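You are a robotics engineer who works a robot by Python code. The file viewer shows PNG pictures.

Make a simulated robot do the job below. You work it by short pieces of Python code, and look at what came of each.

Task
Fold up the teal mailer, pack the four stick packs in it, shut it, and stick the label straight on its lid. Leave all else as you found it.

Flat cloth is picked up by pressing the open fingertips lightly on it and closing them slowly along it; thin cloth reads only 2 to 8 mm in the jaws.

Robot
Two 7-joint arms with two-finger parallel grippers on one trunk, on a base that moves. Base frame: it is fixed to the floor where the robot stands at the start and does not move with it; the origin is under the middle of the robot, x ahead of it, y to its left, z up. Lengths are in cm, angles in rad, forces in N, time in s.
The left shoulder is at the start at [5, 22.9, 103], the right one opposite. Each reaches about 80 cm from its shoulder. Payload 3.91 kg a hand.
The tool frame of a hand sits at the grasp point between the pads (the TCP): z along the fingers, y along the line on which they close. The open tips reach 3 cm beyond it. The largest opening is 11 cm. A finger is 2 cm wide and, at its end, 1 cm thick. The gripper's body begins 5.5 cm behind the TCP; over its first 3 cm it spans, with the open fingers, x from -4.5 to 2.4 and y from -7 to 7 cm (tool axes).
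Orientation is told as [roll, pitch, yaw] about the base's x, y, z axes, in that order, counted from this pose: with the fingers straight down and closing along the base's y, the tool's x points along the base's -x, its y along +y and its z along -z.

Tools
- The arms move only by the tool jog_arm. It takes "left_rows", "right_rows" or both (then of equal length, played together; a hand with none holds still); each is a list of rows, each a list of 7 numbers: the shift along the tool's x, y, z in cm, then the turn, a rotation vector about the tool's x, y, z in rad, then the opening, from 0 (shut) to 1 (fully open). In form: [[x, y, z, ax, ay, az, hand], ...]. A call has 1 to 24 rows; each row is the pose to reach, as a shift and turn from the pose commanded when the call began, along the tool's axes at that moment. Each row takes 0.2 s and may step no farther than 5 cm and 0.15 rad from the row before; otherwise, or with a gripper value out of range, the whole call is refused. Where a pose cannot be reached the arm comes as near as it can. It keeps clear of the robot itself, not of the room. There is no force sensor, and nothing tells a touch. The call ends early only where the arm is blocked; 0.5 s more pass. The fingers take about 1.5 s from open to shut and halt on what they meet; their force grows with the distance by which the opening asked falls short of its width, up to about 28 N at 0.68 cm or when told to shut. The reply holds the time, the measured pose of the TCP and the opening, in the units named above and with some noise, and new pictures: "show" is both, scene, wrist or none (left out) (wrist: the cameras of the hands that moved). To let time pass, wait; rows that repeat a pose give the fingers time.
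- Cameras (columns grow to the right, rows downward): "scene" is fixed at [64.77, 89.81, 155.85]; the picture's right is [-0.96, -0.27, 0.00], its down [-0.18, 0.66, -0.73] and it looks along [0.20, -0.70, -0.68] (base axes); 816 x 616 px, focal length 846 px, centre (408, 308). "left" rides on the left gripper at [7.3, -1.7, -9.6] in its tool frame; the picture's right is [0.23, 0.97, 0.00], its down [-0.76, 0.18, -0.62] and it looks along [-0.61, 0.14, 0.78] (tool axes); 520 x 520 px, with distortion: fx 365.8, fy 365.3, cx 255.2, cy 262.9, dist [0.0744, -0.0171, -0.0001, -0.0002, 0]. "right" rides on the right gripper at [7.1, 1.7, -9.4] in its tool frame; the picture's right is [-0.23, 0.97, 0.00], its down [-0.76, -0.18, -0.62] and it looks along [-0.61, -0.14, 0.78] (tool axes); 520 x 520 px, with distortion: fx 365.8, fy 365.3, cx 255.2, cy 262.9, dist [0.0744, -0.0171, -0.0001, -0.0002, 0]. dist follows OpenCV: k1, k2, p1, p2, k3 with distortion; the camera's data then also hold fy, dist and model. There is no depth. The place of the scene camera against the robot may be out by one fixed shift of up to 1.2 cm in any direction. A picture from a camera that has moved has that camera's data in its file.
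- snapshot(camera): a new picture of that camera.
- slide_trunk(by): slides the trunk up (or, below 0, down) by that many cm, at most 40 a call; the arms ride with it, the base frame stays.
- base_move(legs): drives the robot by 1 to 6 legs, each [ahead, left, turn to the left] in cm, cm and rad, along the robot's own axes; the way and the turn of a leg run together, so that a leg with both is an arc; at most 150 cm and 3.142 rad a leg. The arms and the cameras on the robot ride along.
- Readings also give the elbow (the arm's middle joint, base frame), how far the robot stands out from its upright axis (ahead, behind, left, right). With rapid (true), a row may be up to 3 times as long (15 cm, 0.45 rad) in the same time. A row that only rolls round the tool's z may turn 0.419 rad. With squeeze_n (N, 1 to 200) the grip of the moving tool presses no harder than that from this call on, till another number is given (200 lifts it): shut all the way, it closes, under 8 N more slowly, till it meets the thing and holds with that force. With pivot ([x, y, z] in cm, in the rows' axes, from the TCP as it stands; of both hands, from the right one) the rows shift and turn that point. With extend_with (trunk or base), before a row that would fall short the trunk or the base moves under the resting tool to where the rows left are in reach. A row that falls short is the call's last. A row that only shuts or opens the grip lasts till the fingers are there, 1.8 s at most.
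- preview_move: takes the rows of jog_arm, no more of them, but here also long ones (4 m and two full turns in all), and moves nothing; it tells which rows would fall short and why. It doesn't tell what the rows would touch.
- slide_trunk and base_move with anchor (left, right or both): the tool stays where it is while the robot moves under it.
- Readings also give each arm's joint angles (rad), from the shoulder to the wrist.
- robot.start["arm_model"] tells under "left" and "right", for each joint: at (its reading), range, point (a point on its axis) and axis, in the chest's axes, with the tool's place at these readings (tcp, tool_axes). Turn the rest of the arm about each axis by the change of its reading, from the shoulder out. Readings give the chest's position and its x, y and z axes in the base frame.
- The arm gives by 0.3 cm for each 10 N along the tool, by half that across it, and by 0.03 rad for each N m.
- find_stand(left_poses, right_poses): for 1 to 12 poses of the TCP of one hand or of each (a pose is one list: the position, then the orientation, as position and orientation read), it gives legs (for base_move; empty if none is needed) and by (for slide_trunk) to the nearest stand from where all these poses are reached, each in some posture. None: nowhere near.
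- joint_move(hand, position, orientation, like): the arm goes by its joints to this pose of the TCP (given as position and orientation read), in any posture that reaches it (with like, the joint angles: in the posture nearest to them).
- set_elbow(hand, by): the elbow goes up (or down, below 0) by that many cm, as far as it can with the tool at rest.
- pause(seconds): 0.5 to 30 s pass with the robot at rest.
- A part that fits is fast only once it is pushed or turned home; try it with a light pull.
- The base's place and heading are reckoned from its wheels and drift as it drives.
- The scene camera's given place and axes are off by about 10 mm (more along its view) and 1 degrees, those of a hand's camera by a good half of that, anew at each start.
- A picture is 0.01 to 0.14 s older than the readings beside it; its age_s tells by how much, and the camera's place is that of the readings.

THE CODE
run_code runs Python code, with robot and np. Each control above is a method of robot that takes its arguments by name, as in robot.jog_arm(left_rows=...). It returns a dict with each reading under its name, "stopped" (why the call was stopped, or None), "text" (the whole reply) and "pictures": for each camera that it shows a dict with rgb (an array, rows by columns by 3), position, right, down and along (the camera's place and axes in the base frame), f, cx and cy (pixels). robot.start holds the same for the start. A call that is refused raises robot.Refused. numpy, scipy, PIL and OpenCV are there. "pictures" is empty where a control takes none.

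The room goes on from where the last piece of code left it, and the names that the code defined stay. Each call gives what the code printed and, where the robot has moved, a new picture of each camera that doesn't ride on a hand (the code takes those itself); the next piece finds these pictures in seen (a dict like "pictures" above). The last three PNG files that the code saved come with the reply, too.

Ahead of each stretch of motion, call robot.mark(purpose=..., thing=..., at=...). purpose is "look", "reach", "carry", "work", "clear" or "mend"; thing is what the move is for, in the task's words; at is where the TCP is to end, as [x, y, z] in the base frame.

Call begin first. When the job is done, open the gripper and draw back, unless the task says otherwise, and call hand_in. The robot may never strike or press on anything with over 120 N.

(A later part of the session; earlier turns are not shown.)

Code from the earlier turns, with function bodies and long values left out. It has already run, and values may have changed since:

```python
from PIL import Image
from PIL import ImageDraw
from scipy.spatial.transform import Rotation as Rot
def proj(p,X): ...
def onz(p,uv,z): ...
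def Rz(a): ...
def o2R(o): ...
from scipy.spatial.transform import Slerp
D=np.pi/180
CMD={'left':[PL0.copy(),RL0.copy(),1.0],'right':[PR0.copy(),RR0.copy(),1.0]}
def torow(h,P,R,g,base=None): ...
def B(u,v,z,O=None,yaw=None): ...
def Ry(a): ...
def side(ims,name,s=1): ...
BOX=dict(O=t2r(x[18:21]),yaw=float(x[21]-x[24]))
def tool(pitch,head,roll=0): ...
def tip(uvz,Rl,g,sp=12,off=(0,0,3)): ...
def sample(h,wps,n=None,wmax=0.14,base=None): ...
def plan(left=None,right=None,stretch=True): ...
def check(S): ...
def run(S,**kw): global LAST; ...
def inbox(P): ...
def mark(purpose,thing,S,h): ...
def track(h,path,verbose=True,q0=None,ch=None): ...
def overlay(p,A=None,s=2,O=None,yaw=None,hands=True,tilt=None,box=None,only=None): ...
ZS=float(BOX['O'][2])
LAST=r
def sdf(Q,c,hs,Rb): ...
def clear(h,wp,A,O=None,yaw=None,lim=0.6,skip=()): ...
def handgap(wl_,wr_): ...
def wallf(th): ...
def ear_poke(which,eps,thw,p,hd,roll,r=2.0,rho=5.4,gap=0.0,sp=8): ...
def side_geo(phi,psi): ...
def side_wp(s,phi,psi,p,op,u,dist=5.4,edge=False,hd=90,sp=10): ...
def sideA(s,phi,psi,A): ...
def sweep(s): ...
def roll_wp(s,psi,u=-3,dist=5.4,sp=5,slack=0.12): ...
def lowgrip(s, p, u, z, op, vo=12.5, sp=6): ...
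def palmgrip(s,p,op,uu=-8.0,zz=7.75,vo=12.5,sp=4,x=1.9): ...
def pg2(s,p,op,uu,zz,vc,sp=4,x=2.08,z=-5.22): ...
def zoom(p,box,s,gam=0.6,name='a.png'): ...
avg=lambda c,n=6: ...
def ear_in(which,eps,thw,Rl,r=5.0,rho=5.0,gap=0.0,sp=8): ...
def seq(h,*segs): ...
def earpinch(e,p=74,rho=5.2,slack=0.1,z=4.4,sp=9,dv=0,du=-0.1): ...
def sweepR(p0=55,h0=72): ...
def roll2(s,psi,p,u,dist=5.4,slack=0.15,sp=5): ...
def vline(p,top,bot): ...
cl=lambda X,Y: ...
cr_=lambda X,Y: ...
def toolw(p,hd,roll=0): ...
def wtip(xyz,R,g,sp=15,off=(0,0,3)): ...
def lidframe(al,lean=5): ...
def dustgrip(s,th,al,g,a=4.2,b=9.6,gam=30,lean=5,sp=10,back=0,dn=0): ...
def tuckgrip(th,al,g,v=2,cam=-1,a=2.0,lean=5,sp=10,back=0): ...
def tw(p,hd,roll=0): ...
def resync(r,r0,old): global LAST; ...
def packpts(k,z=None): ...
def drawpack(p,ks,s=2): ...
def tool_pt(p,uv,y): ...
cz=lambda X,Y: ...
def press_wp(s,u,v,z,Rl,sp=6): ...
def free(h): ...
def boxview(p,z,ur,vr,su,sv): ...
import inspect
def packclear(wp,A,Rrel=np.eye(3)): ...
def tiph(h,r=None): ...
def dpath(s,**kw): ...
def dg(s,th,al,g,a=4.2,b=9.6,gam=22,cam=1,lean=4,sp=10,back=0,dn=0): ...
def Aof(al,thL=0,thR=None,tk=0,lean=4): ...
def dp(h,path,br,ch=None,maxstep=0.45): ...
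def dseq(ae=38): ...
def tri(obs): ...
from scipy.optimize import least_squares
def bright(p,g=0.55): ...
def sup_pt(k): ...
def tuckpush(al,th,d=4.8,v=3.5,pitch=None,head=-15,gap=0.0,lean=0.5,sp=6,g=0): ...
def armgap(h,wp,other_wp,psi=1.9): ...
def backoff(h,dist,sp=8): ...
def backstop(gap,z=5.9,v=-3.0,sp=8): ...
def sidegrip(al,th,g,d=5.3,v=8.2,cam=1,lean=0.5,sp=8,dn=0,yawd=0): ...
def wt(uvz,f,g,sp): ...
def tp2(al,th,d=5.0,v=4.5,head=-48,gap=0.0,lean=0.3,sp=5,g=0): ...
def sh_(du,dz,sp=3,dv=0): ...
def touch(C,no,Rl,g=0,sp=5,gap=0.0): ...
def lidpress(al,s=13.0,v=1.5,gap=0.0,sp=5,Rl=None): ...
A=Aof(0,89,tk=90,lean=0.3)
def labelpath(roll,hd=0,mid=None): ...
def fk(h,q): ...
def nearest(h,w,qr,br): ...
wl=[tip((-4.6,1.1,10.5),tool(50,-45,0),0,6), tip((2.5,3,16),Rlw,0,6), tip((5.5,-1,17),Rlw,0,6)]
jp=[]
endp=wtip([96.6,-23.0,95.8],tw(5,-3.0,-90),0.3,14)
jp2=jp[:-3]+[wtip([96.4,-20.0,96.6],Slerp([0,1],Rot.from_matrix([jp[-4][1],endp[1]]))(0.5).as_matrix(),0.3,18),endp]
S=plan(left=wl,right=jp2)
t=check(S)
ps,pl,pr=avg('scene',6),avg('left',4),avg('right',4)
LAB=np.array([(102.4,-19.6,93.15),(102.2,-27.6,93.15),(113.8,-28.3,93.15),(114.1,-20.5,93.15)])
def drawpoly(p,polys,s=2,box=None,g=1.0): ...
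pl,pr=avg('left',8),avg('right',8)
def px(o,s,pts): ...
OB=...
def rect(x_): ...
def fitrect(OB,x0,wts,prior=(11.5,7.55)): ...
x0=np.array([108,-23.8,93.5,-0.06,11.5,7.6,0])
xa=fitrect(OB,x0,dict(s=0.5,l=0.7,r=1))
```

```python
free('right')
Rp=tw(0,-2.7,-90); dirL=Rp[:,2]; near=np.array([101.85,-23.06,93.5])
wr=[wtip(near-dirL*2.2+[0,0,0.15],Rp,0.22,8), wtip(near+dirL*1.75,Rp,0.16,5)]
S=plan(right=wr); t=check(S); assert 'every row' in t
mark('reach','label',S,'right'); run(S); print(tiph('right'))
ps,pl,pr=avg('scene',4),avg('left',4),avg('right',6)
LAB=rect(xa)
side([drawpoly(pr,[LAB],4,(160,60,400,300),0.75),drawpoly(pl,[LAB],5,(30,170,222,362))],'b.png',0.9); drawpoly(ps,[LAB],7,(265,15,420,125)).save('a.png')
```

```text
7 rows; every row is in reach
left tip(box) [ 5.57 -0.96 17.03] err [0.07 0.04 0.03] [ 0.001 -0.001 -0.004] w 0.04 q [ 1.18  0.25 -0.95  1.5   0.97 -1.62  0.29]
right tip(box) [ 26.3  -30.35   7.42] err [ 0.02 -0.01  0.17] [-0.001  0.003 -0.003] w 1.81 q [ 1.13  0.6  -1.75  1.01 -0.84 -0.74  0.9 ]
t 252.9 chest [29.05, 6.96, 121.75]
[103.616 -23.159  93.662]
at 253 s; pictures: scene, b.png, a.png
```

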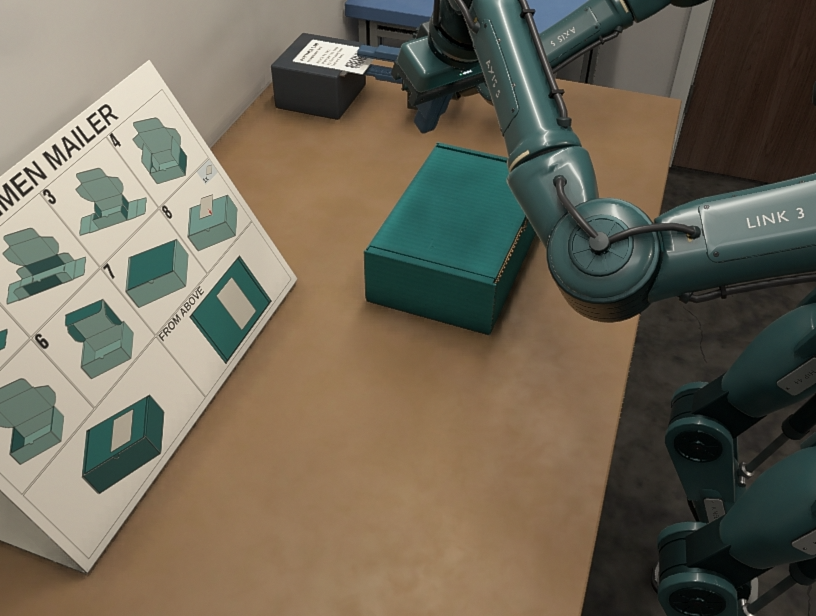

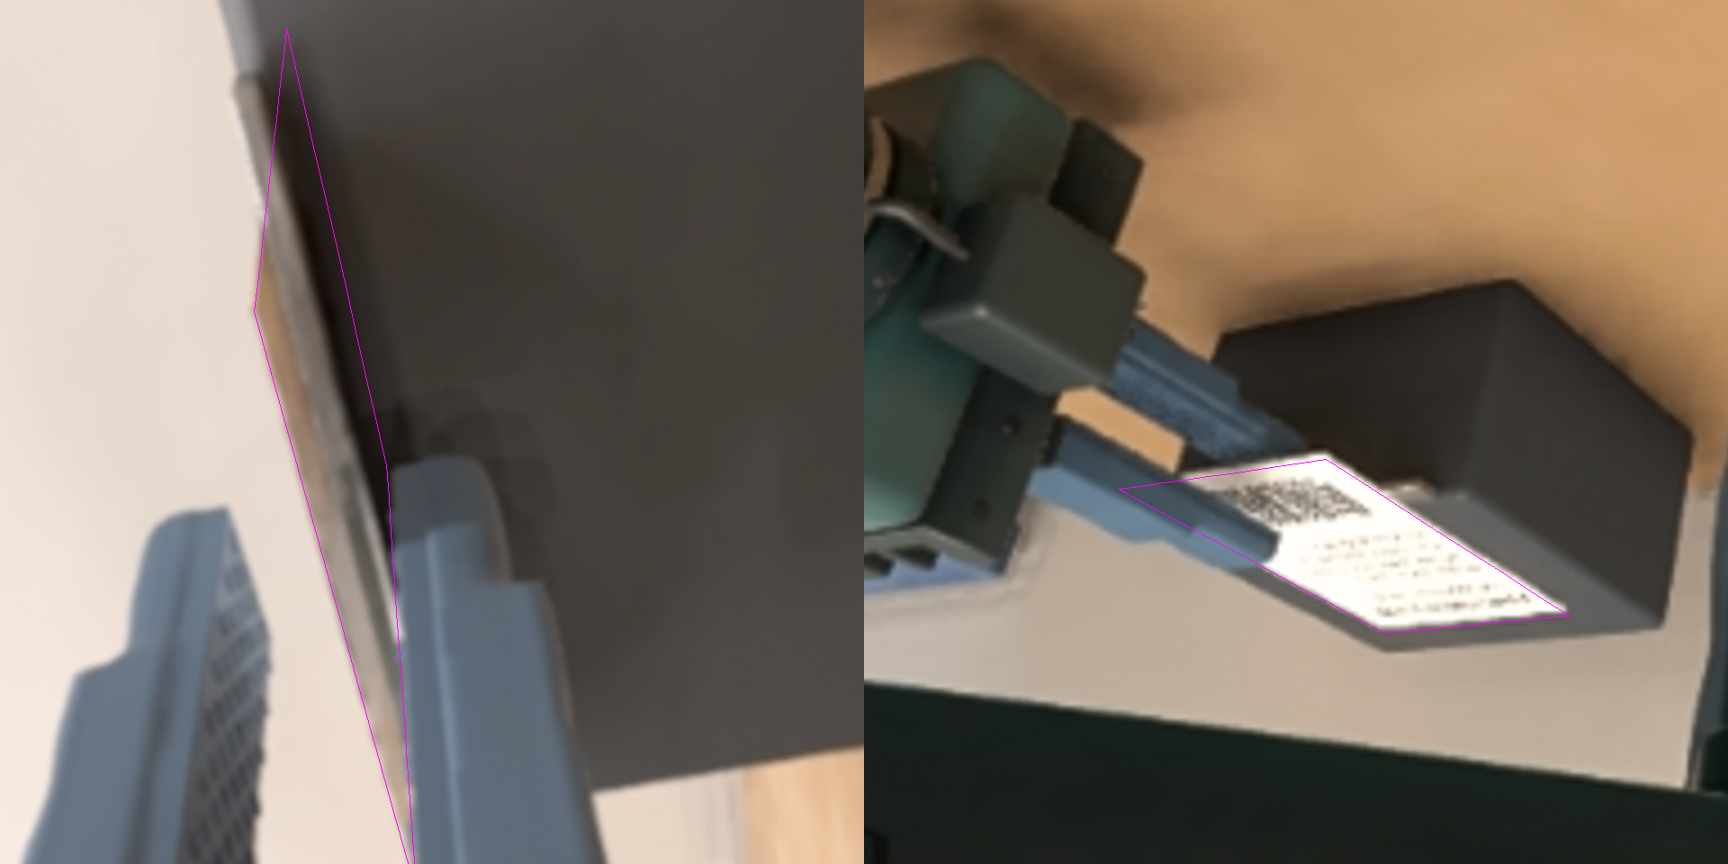

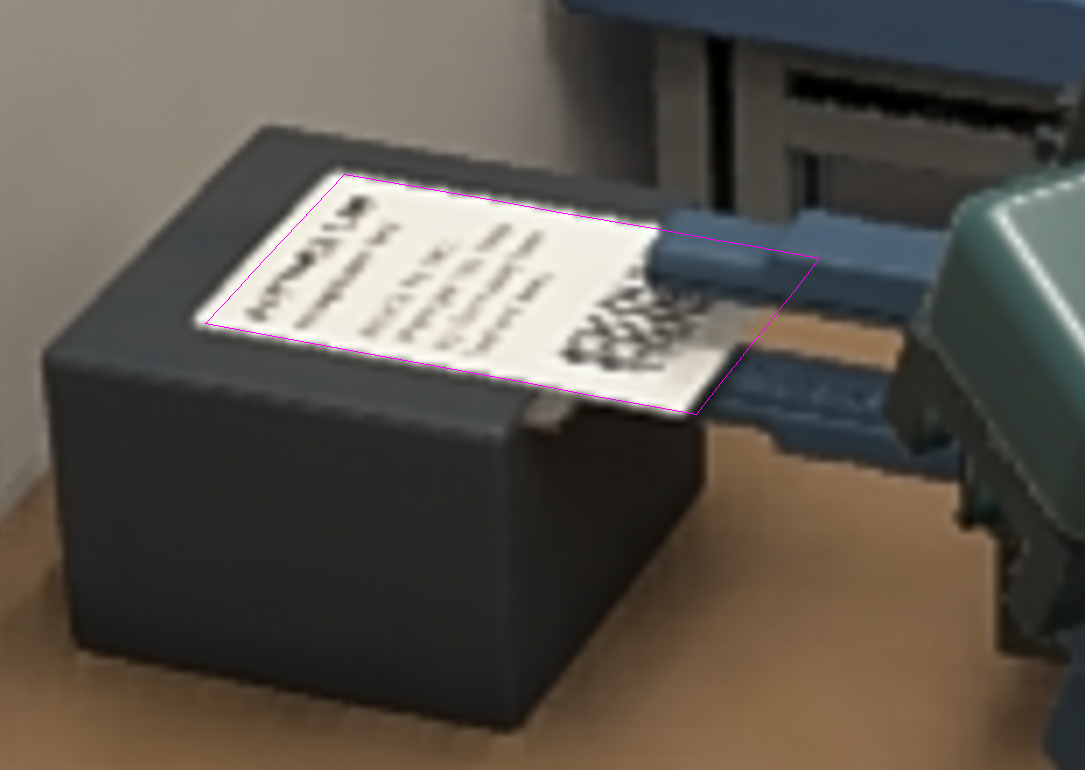

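```python
Pr,Rr_,_=CMD['right']; P1=Pr+[0,0,-0.1]
S=seq('right',[(P1,Rr_,0.12,3,0.2)],[(P1,Rr_,0,3,0.4)]); mark('reach','label',S,'right'); r=run(S)
Pg_=np.array(r['right_position']); Rg_=o2R(r['right_orientation']); LABT=(LAB-Pg_)@Rg_; print(LABT.round(2))
S=plan(right=[(P1-dirL*2.5+[0,0,0.15],Rr_,0,3)]); mark('carry','label',S,'right'); r=run(S)
def labw(): return LABT@o2R(LAST['right_orientation']).T+np.array(LAST['right_position'])
ps,pl,pr=avg('scene',4),avg('left',4),avg('right',6)
side([drawpoly(pr,[labw()],4,(160,20,400,300),0.75),drawpoly(pl,[labw()],5,(30,170,222,362))],'b.png',0.9); drawpoly(ps,[labw()],7,(265,15,420,125)).save('a.png')
```

```text
left tip(box) [ 5.58 -0.96 17.02] err [0.08 0.04 0.02] [ 0.001 -0.001 -0.004] w 0.04 q [ 1.18  0.25 -0.95  1.5   0.97 -1.62  0.29]
right tip(box) [ 26.45 -30.31   7.27] err [0.17 0.01 0.12] [-0.001  0.003 -0.003] w 0.03 q [ 1.12  0.6  -1.75  1.   -0.85 -0.74  0.9 ]
t 253.7 chest [29.05, 6.96, 121.75]
[[-3.77  0.02  1.04]
 [ 3.82  0.03  1.06]
 [ 3.79 -0.08 12.56]
 [-3.8  -0.09 12.54]]
left tip(box) [ 5.61 -0.95 17.01] err [0.11 0.04 0.01] [ 0.001 -0.001 -0.004] w 0.04 q [ 1.18  0.25 -0.95  1.5   0.97 -1.62  0.29]
right tip(box) [ 23.9  -30.26   7.43] err [0.13 0.15 0.13] [-0.001  0.003 -0.004] w 0.02 q [ 1.13  0.67 -1.78  1.15 -0.8  -0.82  0.84]
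t 255.2 chest [29.09, 6.96, 121.71]
at 255 s; pictures: scene, b.png, a.png
```

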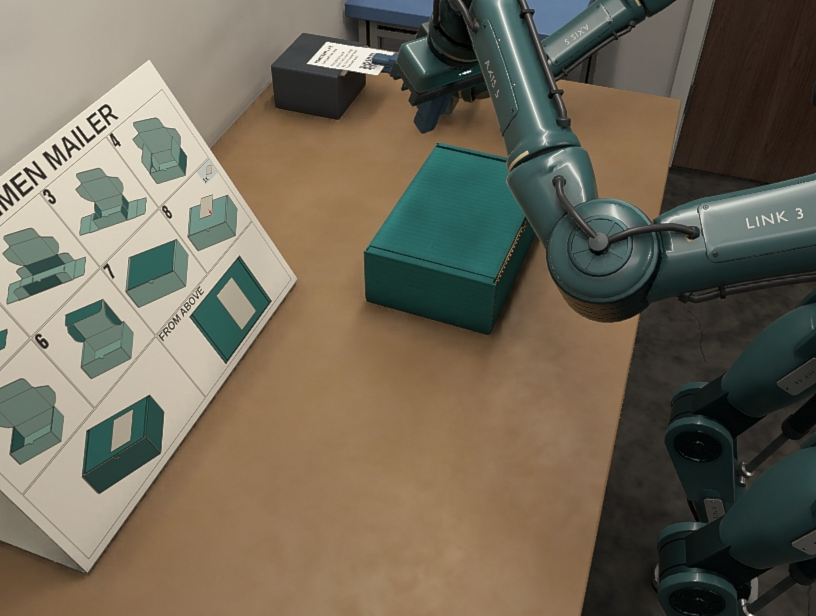

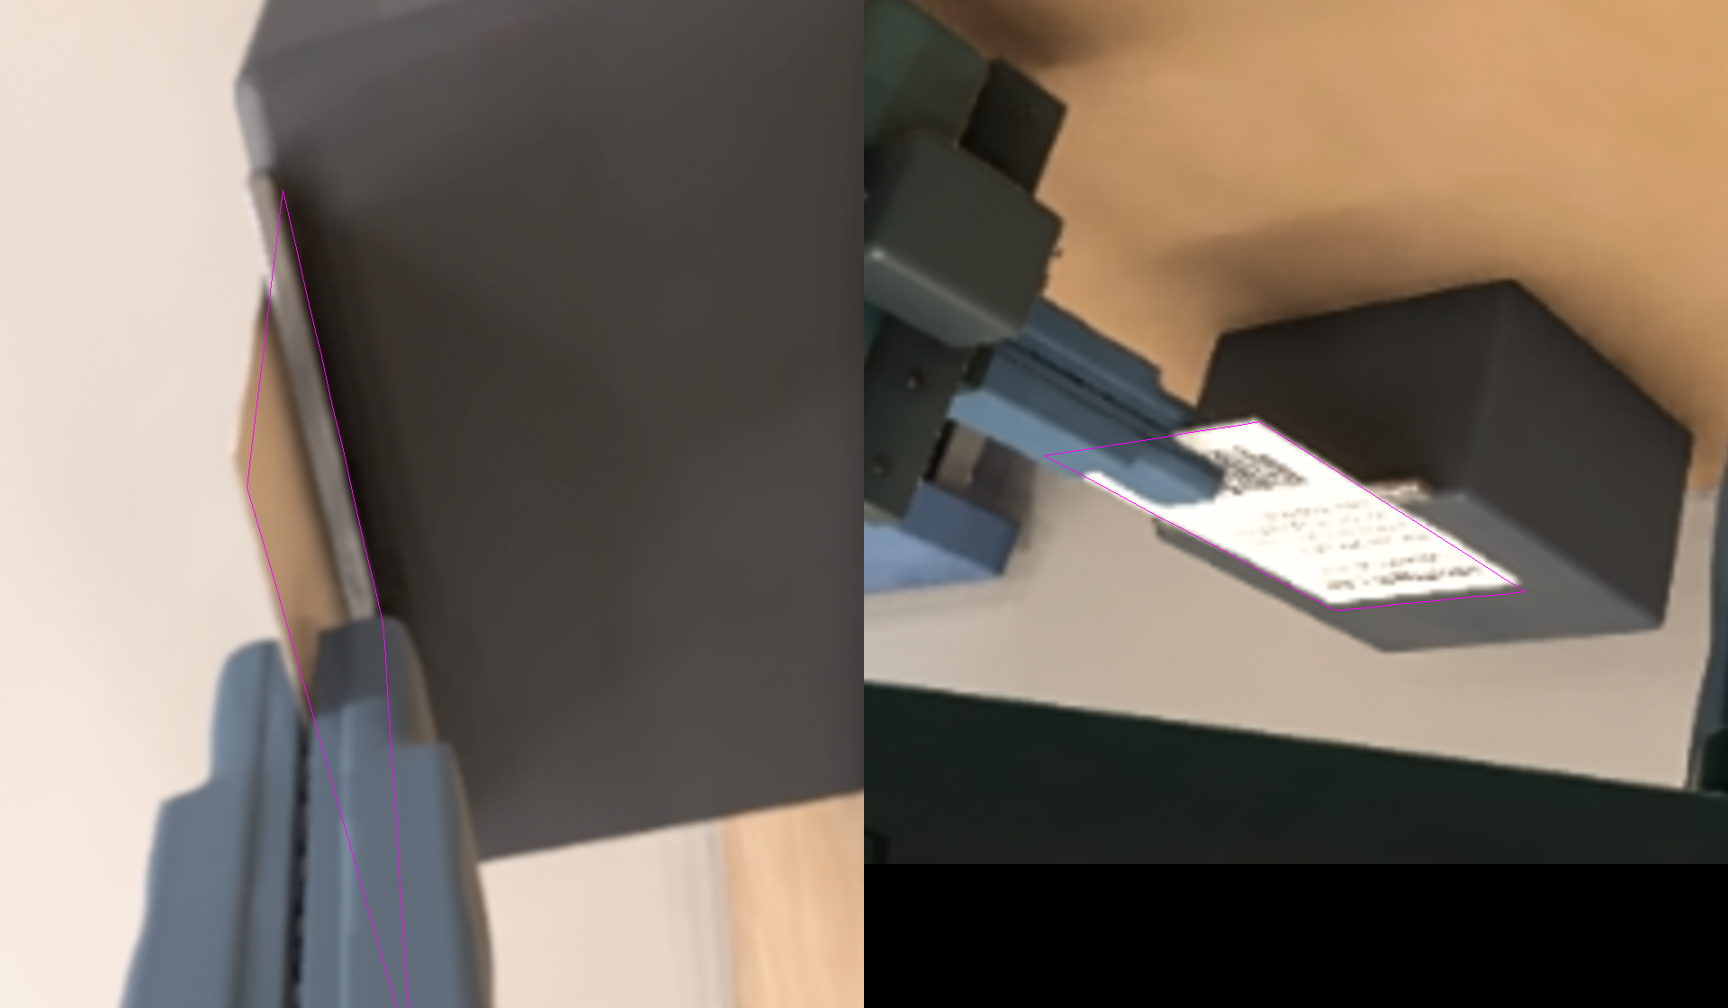

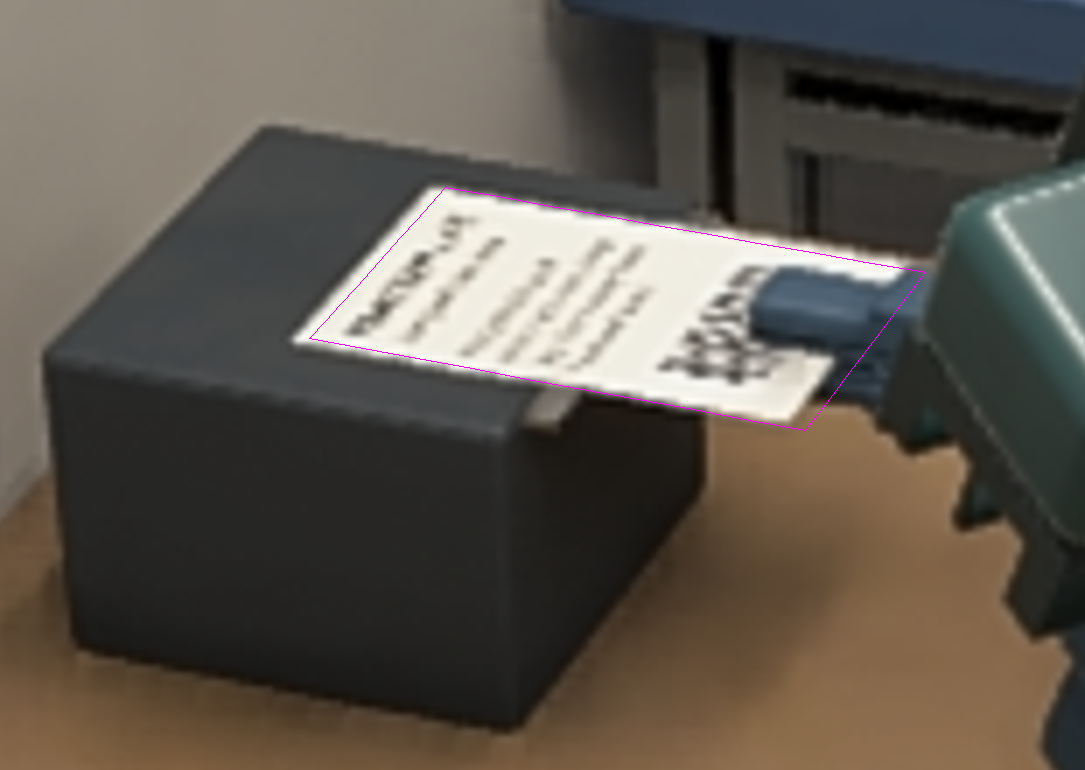

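```python
Rq=tool(6,0,-90)
wr=[wtip(near+dirL*(-6.0)+[0,0,0.9],Rp,0,7), wtip([90,-21.5,97],tw(2,-3,-90),0,12), tip((0.5,-22,13.5),Rq,0,14)]
rest=[tip((-3.2,-10,13.5),Rq,0,14), tip((-3.9,-2,12),Rq,0,10), tip((-3.9,-2,9.1),tool(9,0,-90),0,5), tip((-8,-2,9.8),tool(9,0,-90),0.1,5)]
S=plan(right=wr); t=check(S); o=track('right',S['right']+sample('right',rest,base=S['right'][-1])); print([round(float(x_[2]),2) for x_ in o])
print(robot.preview_move(right_rows=[torow('right',*w[:3]) for w in wr+rest])['text'][:300])
print([clear('right',w,A,lim=2.0) for w in S['right']], min((handgap(CMD['left'],b)[0],armgap('right',b,CMD['left'],1.5)) for b in S['right']))
assert 'every row' in t
mark('carry','label',S,'right'); r=run(S)
ps,pl,pr=avg('scene',4),avg('left',4),avg('right',6)
side([drawpoly(pr,[labw()],2,None,0.75),drawpoly(pl,[labw()],2)],'b.png',0.9); drawpoly(ps,[labw()],4,(350,0,620,240)).save('a.png')
```

```text
12 rows; every row is in reach
right min margin 0.21 at row 17/28 [ 0.92  0.46 -1.7   2.12 -0.6  -1.79  0.06] max step 0.14 end [ 0.6   0.21 -1.55  1.96 -0.83 -1.76 -0.13] psi 0.8
[0.75, 0.75, 0.74, 0.73, 0.71, 0.69, 0.66, 0.61, 0.51, 0.43, 0.35, 0.28, 0.28, 0.29, 0.24, 0.23, 0.21, 0.23, 0.25, 0.23, 0.26, 0.27, 0.28, 0.28, 0.24, 0.26, 0.28, 0.24]
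every row is in reach
['', '', '', '', '', '', '', '', '', '', '', ''] (17.7, 23.5)
left tip(box) [ 5.58 -0.95 16.99] err [ 0.08  0.05 -0.01] [ 0.001 -0.001 -0.004] w 0.04 q [ 1.18  0.24 -0.95  1.5   0.98 -1.63  0.3 ]
right tip(box) [  0.68 -21.78  13.47] err [ 0.2   0.21 -0.02] [ 0.002  0.002 -0.001] w 0.02 q [ 1.1   0.9  -1.84  2.24 -0.55 -1.52  0.28]
t 258.0 chest [29.11, 6.83, 121.47]
at 258 s; pictures: scene, b.png, a.png
```

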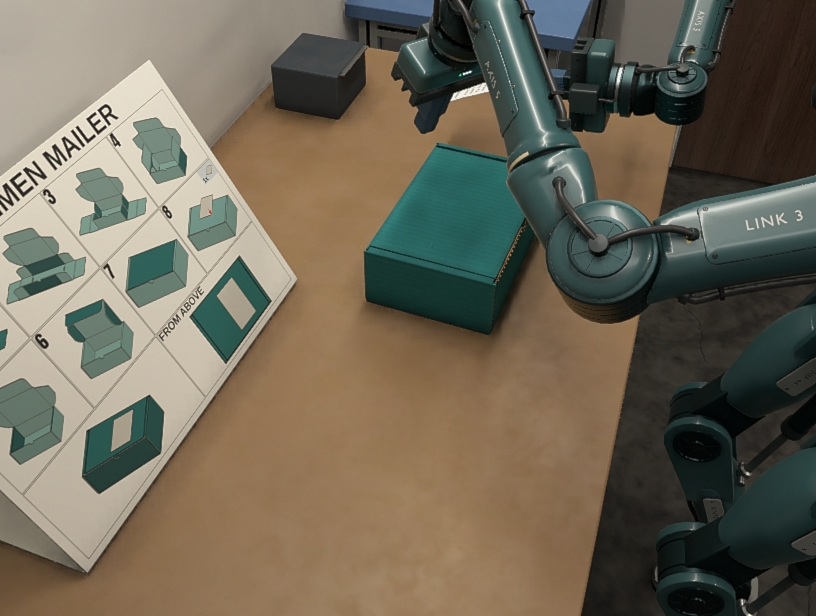

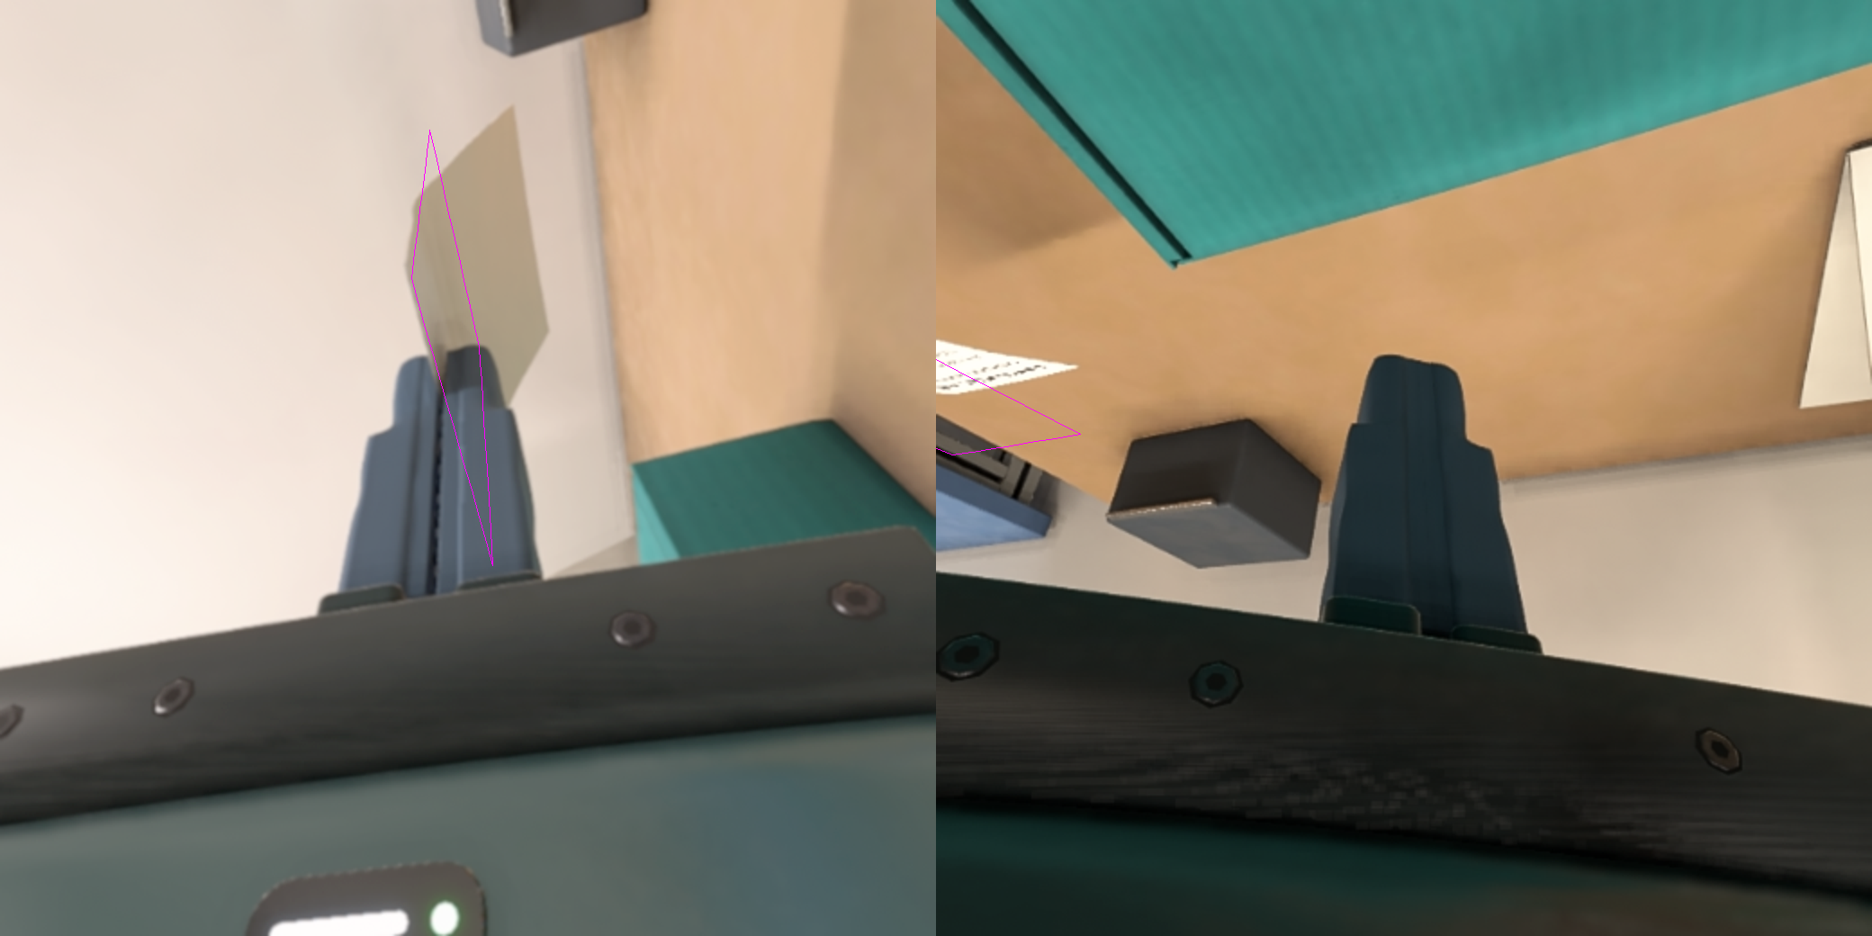

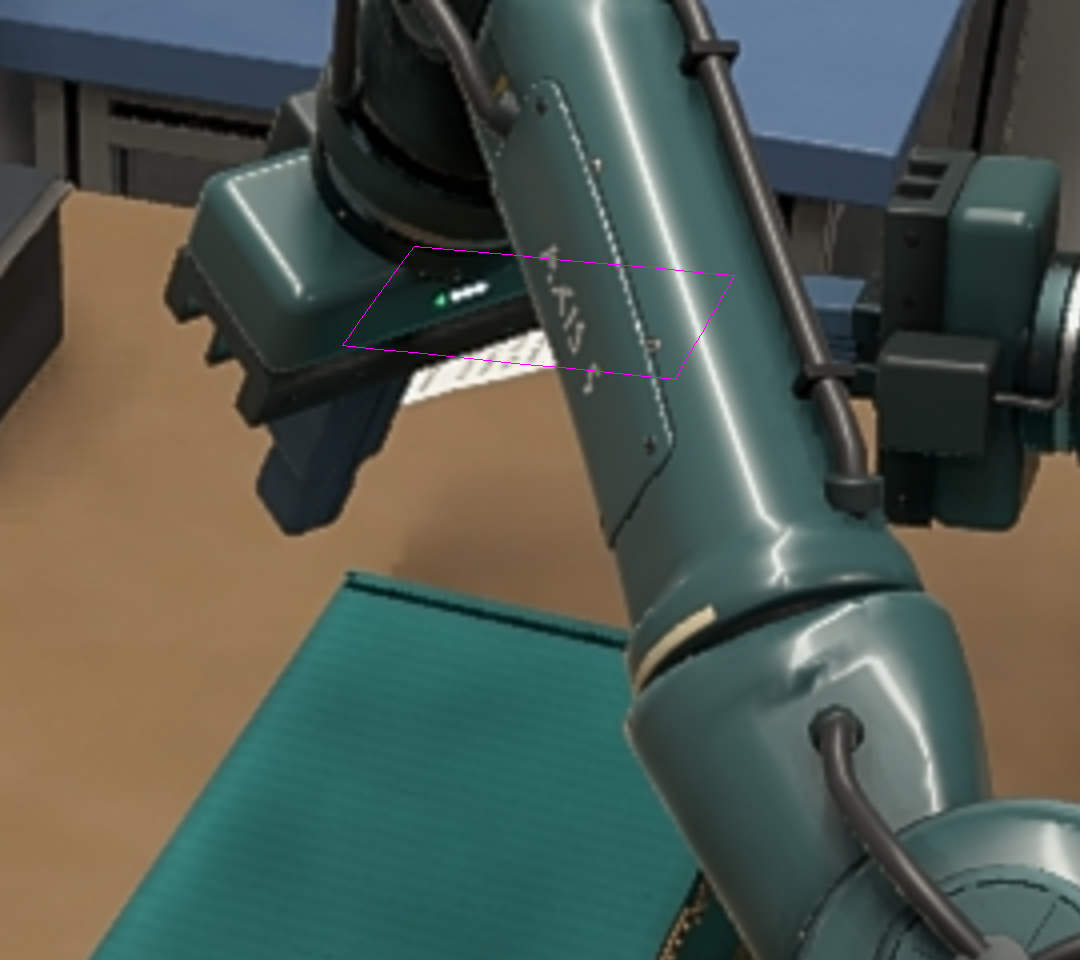

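```python
Pr_=np.array(LAST['right_position']); Rr_=o2R(LAST['right_orientation'])
FRw=tri([(pr,(514/1.8-.5,105/1.8-.5)),(pl,(19/1.8-.5,393/1.8-.5))]); FLw=tri([(pr,(549/1.8-.5,330/1.8-.5)),(pl,(142/1.8-.5,367/1.8-.5))])
print((FRw-Pr_)@Rr_,(FLw-Pr_)@Rr_, inbox(FRw),inbox(FLw))
ps,pl=avg('scene',8),avg('left',8)
zoom(ps,(355,135,545,345),6,0.65,'a.png'); zoom(pl,(0,0,520,170),3,0.8,'b.png')
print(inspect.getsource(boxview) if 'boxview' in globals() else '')
```

```text
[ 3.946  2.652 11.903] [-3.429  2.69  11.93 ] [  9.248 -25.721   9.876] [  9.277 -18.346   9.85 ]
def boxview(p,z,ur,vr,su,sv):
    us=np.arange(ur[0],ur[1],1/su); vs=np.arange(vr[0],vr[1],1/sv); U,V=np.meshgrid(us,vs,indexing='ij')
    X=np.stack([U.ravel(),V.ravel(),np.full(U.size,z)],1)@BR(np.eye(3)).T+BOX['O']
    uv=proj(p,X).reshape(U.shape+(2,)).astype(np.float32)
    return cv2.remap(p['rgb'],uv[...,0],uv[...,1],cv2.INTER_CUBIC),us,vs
at 258 s; pictures: a.png, b.png
```

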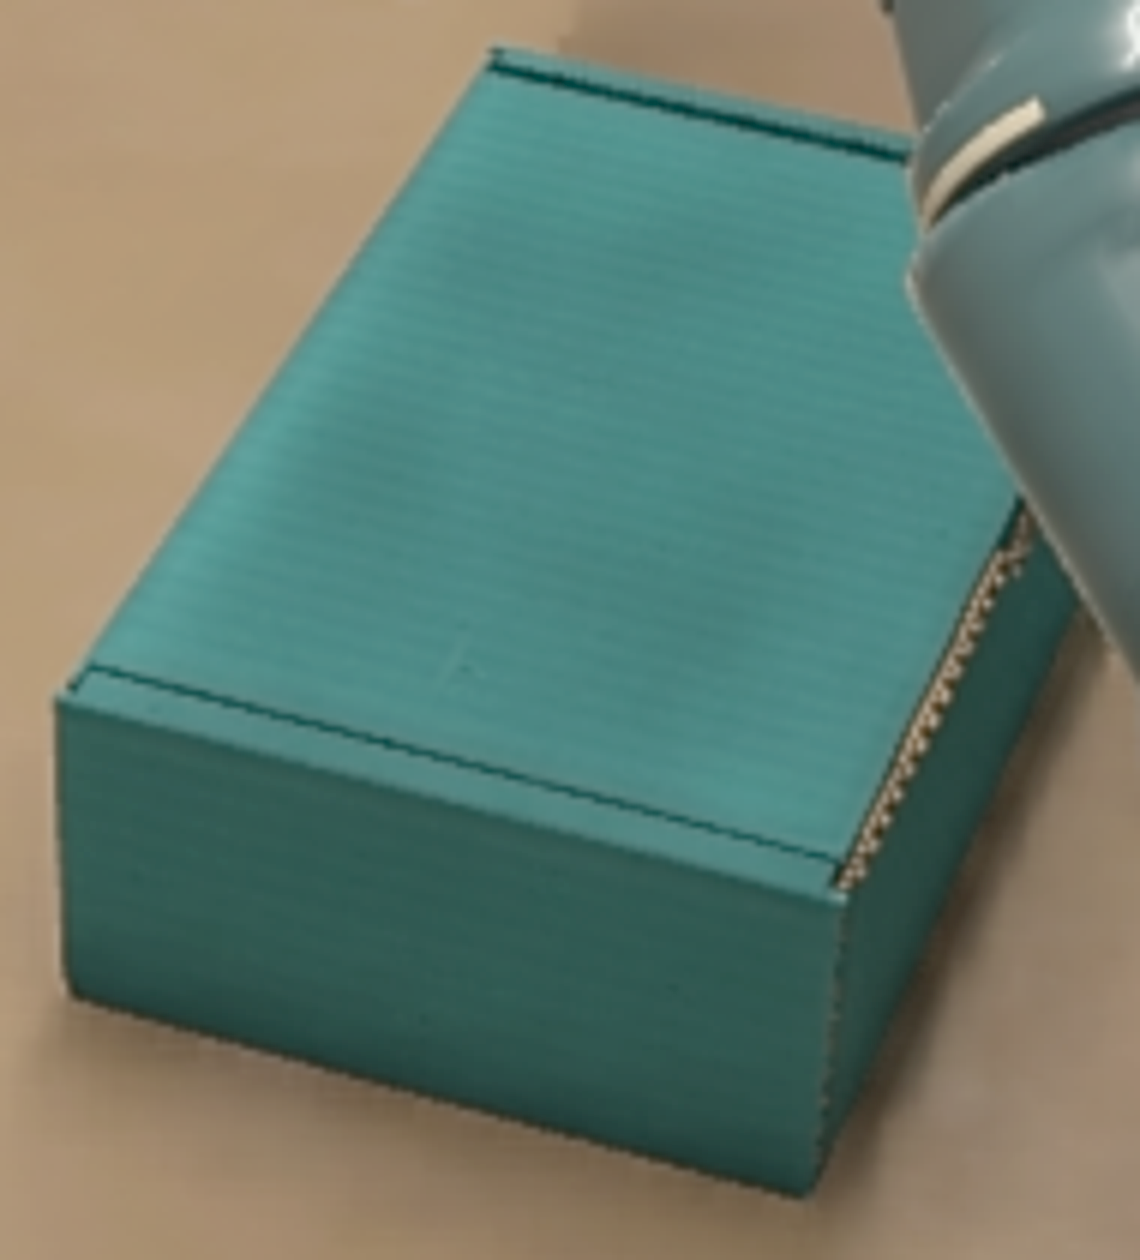

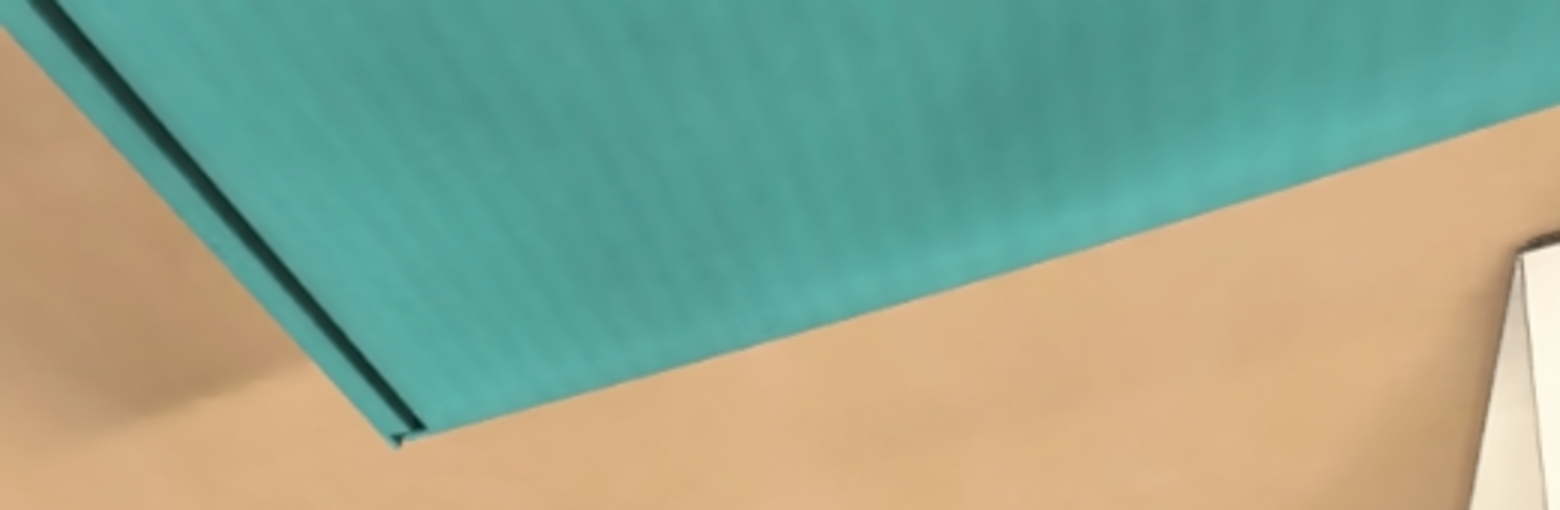

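```python
ZL=ZS+7.78
def lidpt(p,o,s,pts,z=None): return np.array([inbox(np.array(onz(p,q_,ZL if z is None else z)).reshape(-1)) for q_ in px(o,s,pts)])
bl=lidpt(pl,(0,0),3,[(430,429),(900,303),(1558,104),(397,449),(2,27)]); print(bl.round(2))
bs_=lidpt(ps,(355,135),6,[(55,695),(845,900),(497,45),(905,135)]); print(bs_.round(2))
print('back edge yaw',np.degrees(np.arctan2(-(bl[2,0]-bl[0,0]),bl[2,1]-bl[0,1])),'right edge',np.degrees(np.arctan2(bl[3,1]-bl[4,1],bl[3,0]-bl[4,0])))
print('scene back',np.degrees(np.arctan2(-(bs_[0,0]-bs_[2,0]),bs_[0,1]-bs_[2,1])),'left',np.degrees(np.arctan2(bs_[0,1]-bs_[1,1],bs_[0,0]-bs_[1,0])))
```

```text
[[  7.09 -11.15   7.78]
 [  7.28  -0.44   7.78]
 [  7.34   9.46   7.78]
 [  7.36 -12.29   7.78]
 [ -1.7  -12.3    7.78]]
[[  7.92  12.1    7.78]
 [ -7.67  12.19   7.78]
 [  7.65 -12.22   7.78]
 [ -1.76 -12.13   7.78]]
back edge yaw -0.6797015748362563 right edge 0.09338725860219627
scene back -0.6270963002703288 left -0.3554652032861637
at 258 s; pictures: none, as the robot has not moved
```

```python
BOX['O']=B(-0.05,0,0); BOX['yaw']=-0.088
VL=-1.95
free('right'); free('left')
Rh=tool(3,0,-90); Rv=tool(90,-90,0)
wr=[tip((-2.6,-10,13.0),tool(4,0,-90),0,14), tip((-3.0,VL+0.2,12.3),Rh,0,8)]
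wl=[tip((4.6,VL,15.0),Rv,0,10)]
S=plan(left=wl,right=wr); t=check(S); track('left',S['left']); track('right',S['right'])
print([clear('right',w,A,lim=1.5) for w in S['right']], min((handgap(a,b)[0],armgap('right',b,a,1.2),armgap('left',a,b,1.3)) for a,b in zip(S['left'],S['right'])))
print([(handgap(a,b),armgap('right',b,a,1.2),armgap('left',a,b,1.3)) for a,b in [(S['left'][-1],S['right'][-1])]])
assert 'every row' in t
mark('carry','label',S,'right'); r=run(S)
TGT=np.array([B(-5.75,VL+3.77,7.8),B(-5.75,VL-3.77,7.8),B(5.75,VL-3.77,7.8),B(5.75,VL+3.77,7.8)]); LID=np.array([B(-7.8,12.2,7.78),B(-7.8,-12.2,7.78),B(7.8,-12.2,7.78),B(7.8,12.2,7.78)])
ps,pl,pr=avg('scene',4),avg('left',6),avg('right',6)
side([drawpoly(pl,[TGT,LID],2),drawpoly(pr,[TGT,LID],2,None,0.8)],'b.png',0.9); drawpoly(ps,[TGT,LID],4,(350,60,620,340)).save('a.png')
```

```text
10 rows; every row is in reach
left min margin 0.23 at row 6/10 [ 1.28  0.11 -0.99  1.22  1.09 -1.77 -0.35] max step 0.11 end [ 1.43  0.04 -1.24  1.02  1.28 -1.77 -0.74] psi 1.2
right min margin 0.23 at row 5/10 [ 0.91  0.45 -1.71  2.08 -0.64 -1.78  0.07] max step 0.11 end [ 0.82  0.21 -1.63  1.87 -0.71 -1.77 -0.01] psi 1.0
['', '', '', '', '', '', '', '', '', ''] (6.8, 19.4, 14.0)
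[((6.8, 'Ltip-/Rtip-'), 19.4, 14.0)]
left tip(box) [ 4.4  -1.91 15.03] err [-0.19  0.07  0.03] [-0.004  0.003 -0.001] w 0.04 q [ 1.38  0.02 -1.14  1.03  1.18 -1.82 -0.74]
right tip(box) [-2.99 -1.82 12.37] err [ 0.   -0.08  0.04] [ 0.002 -0.008  0.003] w 0.02 q [ 0.88  0.21 -1.69  1.87 -0.67 -1.8   0.04]
t 260.4 chest [29.12, 7.05, 121.61]
at 260 s; pictures: scene, b.png, a.png
```

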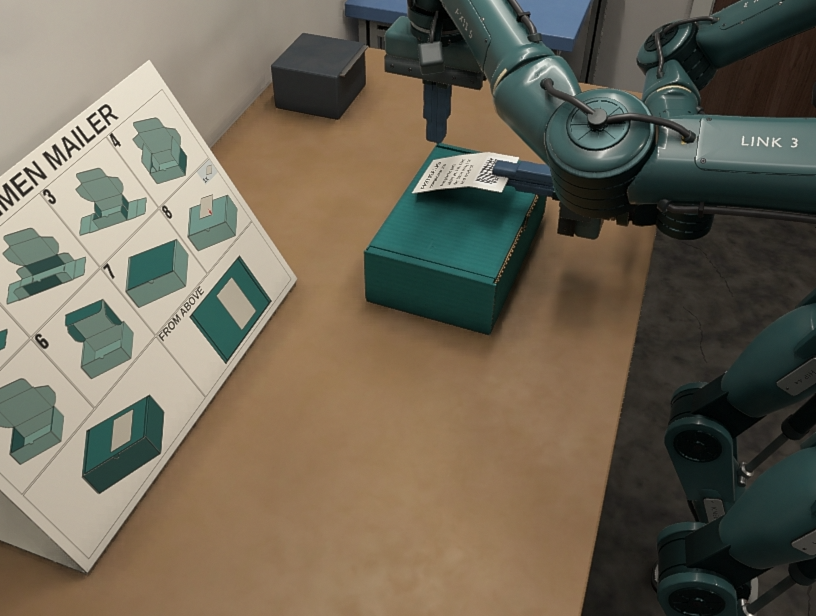

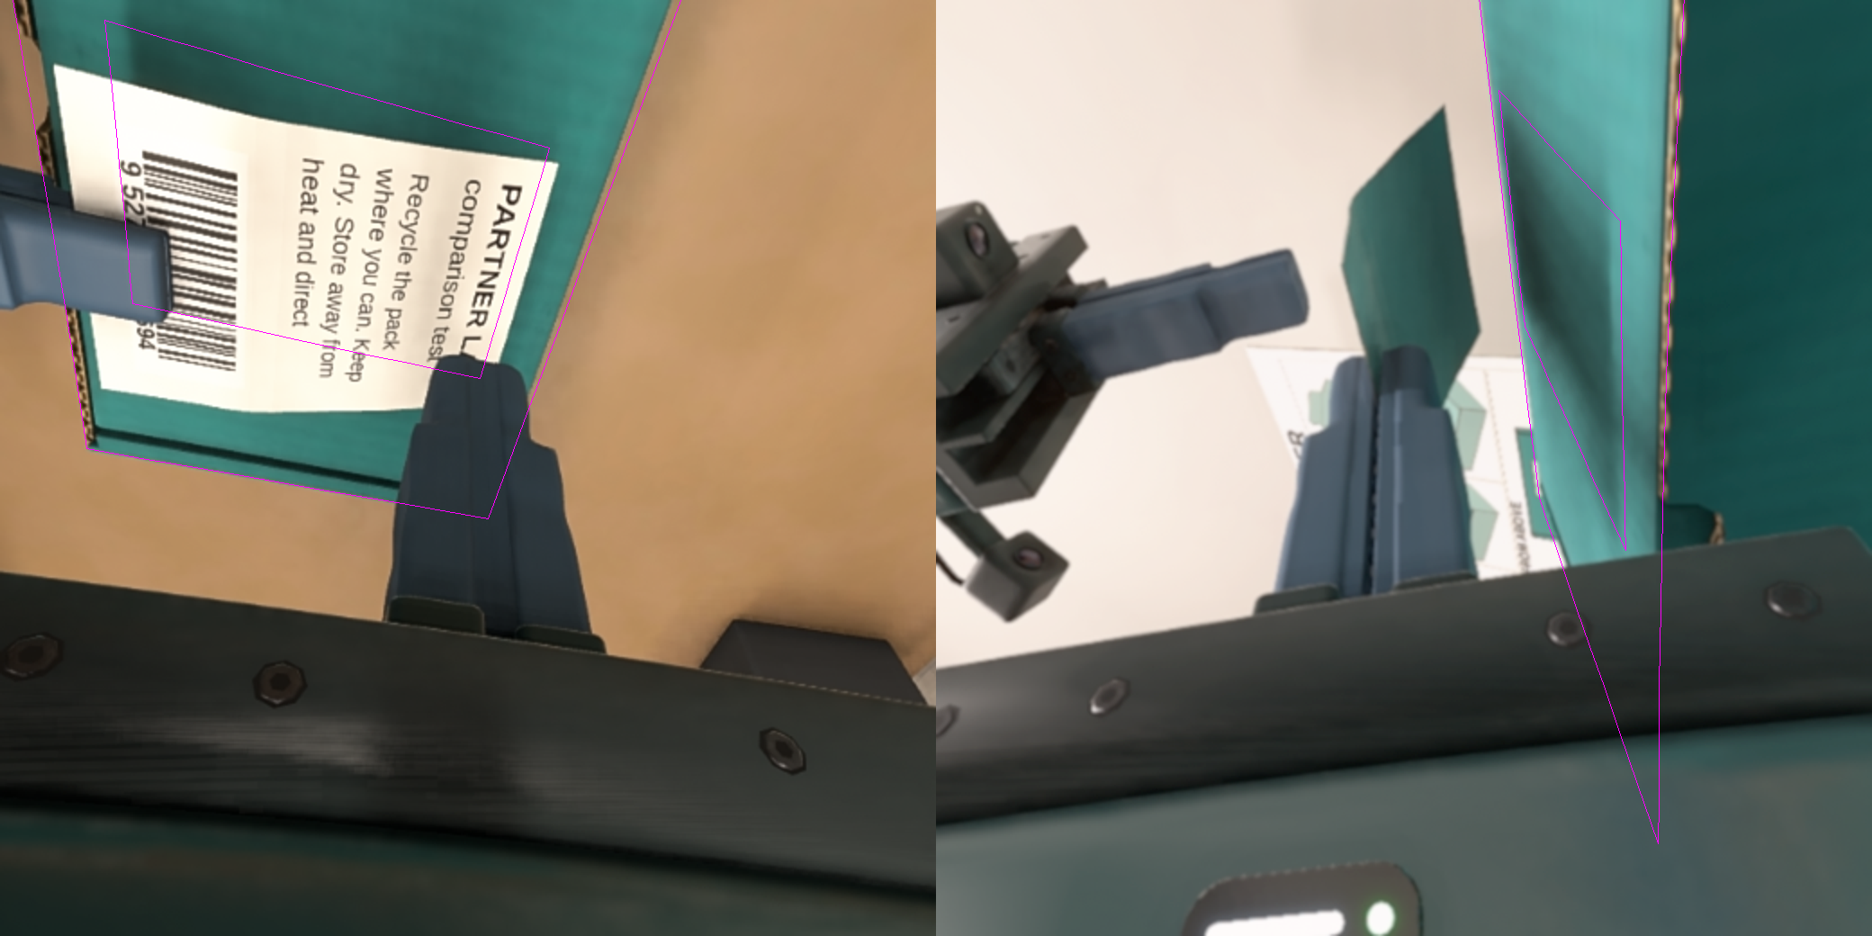

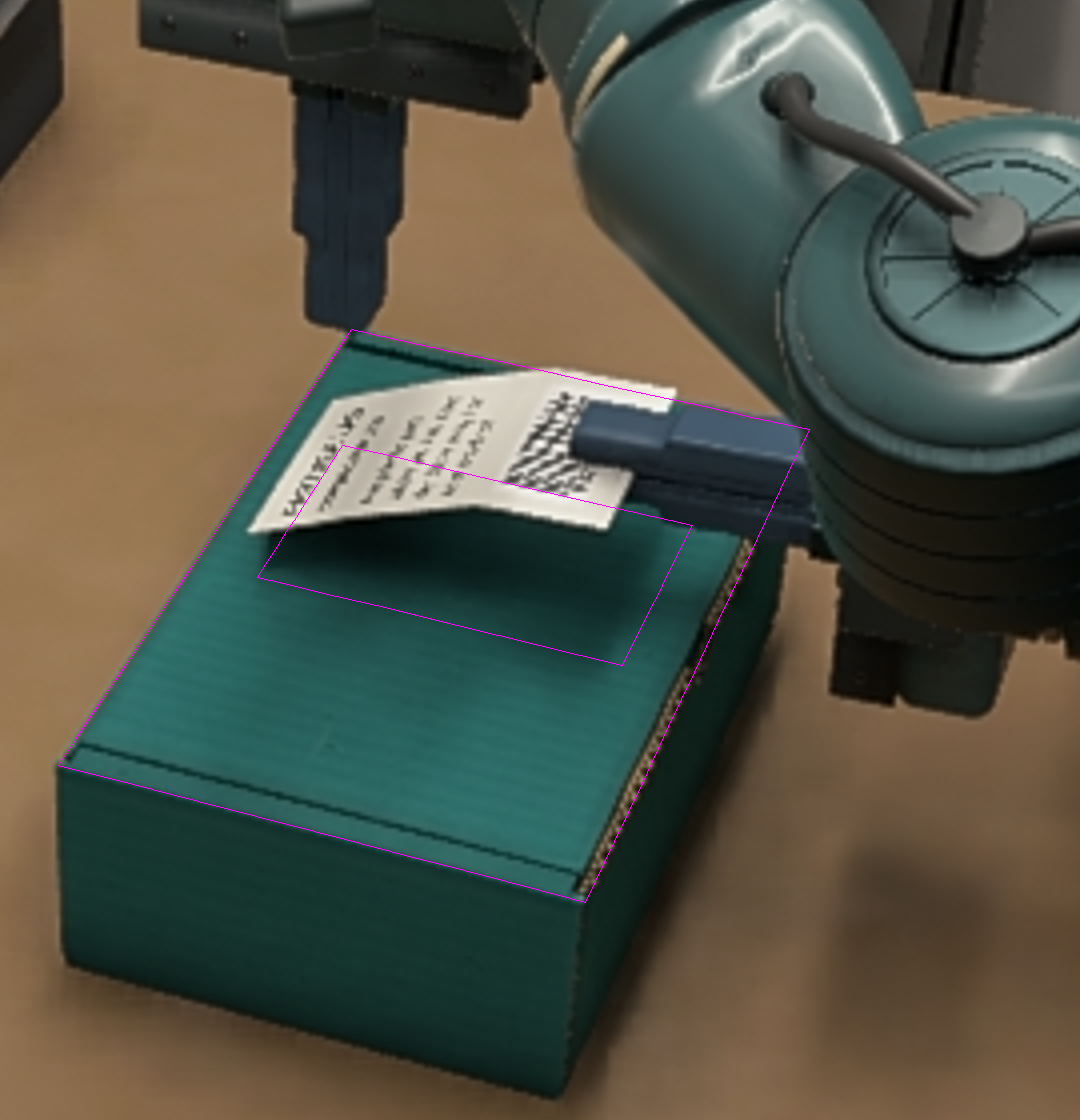

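```python
Lp=dict(zip(('NL','NR','FL'),px((0,0),1.8,[(54,65),(101,389),(559,163)])))
Sp=dict(zip(('NL','NR','FR','FL'),px((350,60),4,[(609,529),(677,389),(331,401),(248,532)])))
Rq_=dict(zip(('FR','FL','NR'),px((0,0),1.8,[(509,104),(544,329),(407,266)])))
C_={}
for k in ('NL','NR','FR','FL'):
    ob=[(p_,d_[k]) for p_,d_ in ((pl,Lp),(ps,Sp),(pr,Rq_)) if k in d_]; C_[k]=inbox(tri(ob)); print(k,C_[k].round(2),len(ob))
# same-camera heading: left camera, label edges on their own heights
zN=12.45
nl,nr=lidpt(pl,(0,0),1.8,[(54,65),(101,389)],ZS+zN); fl_,f2=lidpt(pl,(0,0),1.8,[(559,163),(500,360)],ZS+C_['FL'][2])
be=lidpt(pl,(0,0),1.8,[(673,0),(534,385)]); fe=lidpt(pl,(0,0),1.8,[(48,0),(93,428)],ZS+7.65); re=lidpt(pl,(0,0),1.8,[(100,430),(398,486)])
yawv=lambda a,b: round(float(np.degrees(np.arctan2(-(a[0]-b[0]),a[1]-b[1]))),2)
print(nl,nr,'near edge',yawv(nl,nr),'far edge',yawv(fl_,f2),'side',np.degrees(np.arctan2(fl_[1]-nl[1],fl_[0]-nl[0])).round(2))
print('box back',be.round(2),yawv(*be),'front',fe.round(2),yawv(*fe),'right',re.round(2),np.degrees(np.arctan2(re[1,1]-re[0,1],re[1,0]-re[0,0])).round(2))
```

```text
NL [-4.92  1.76 12.43] 2
NR [-4.82 -5.81 12.4 ] 3
FR [ 6.18 -5.69  9.36] 2
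FL [5.98 1.77 9.35] 3
[-4.936  1.749 12.45 ] [-4.888 -5.804 12.45 ] near edge 0.36 far edge 0.81 side 0.53
box back [[ 7.62  5.53  7.78]
 [ 7.66 -5.55  7.78]] 0.25 front [[ -7.08   1.86   7.65]
 [ -7.54 -11.25   7.65]] -2.02 right [[ -7.24 -11.17   7.78]
 [  3.8  -11.3    7.78]] -0.65
at 260 s; pictures: none, as the robot has not moved
```

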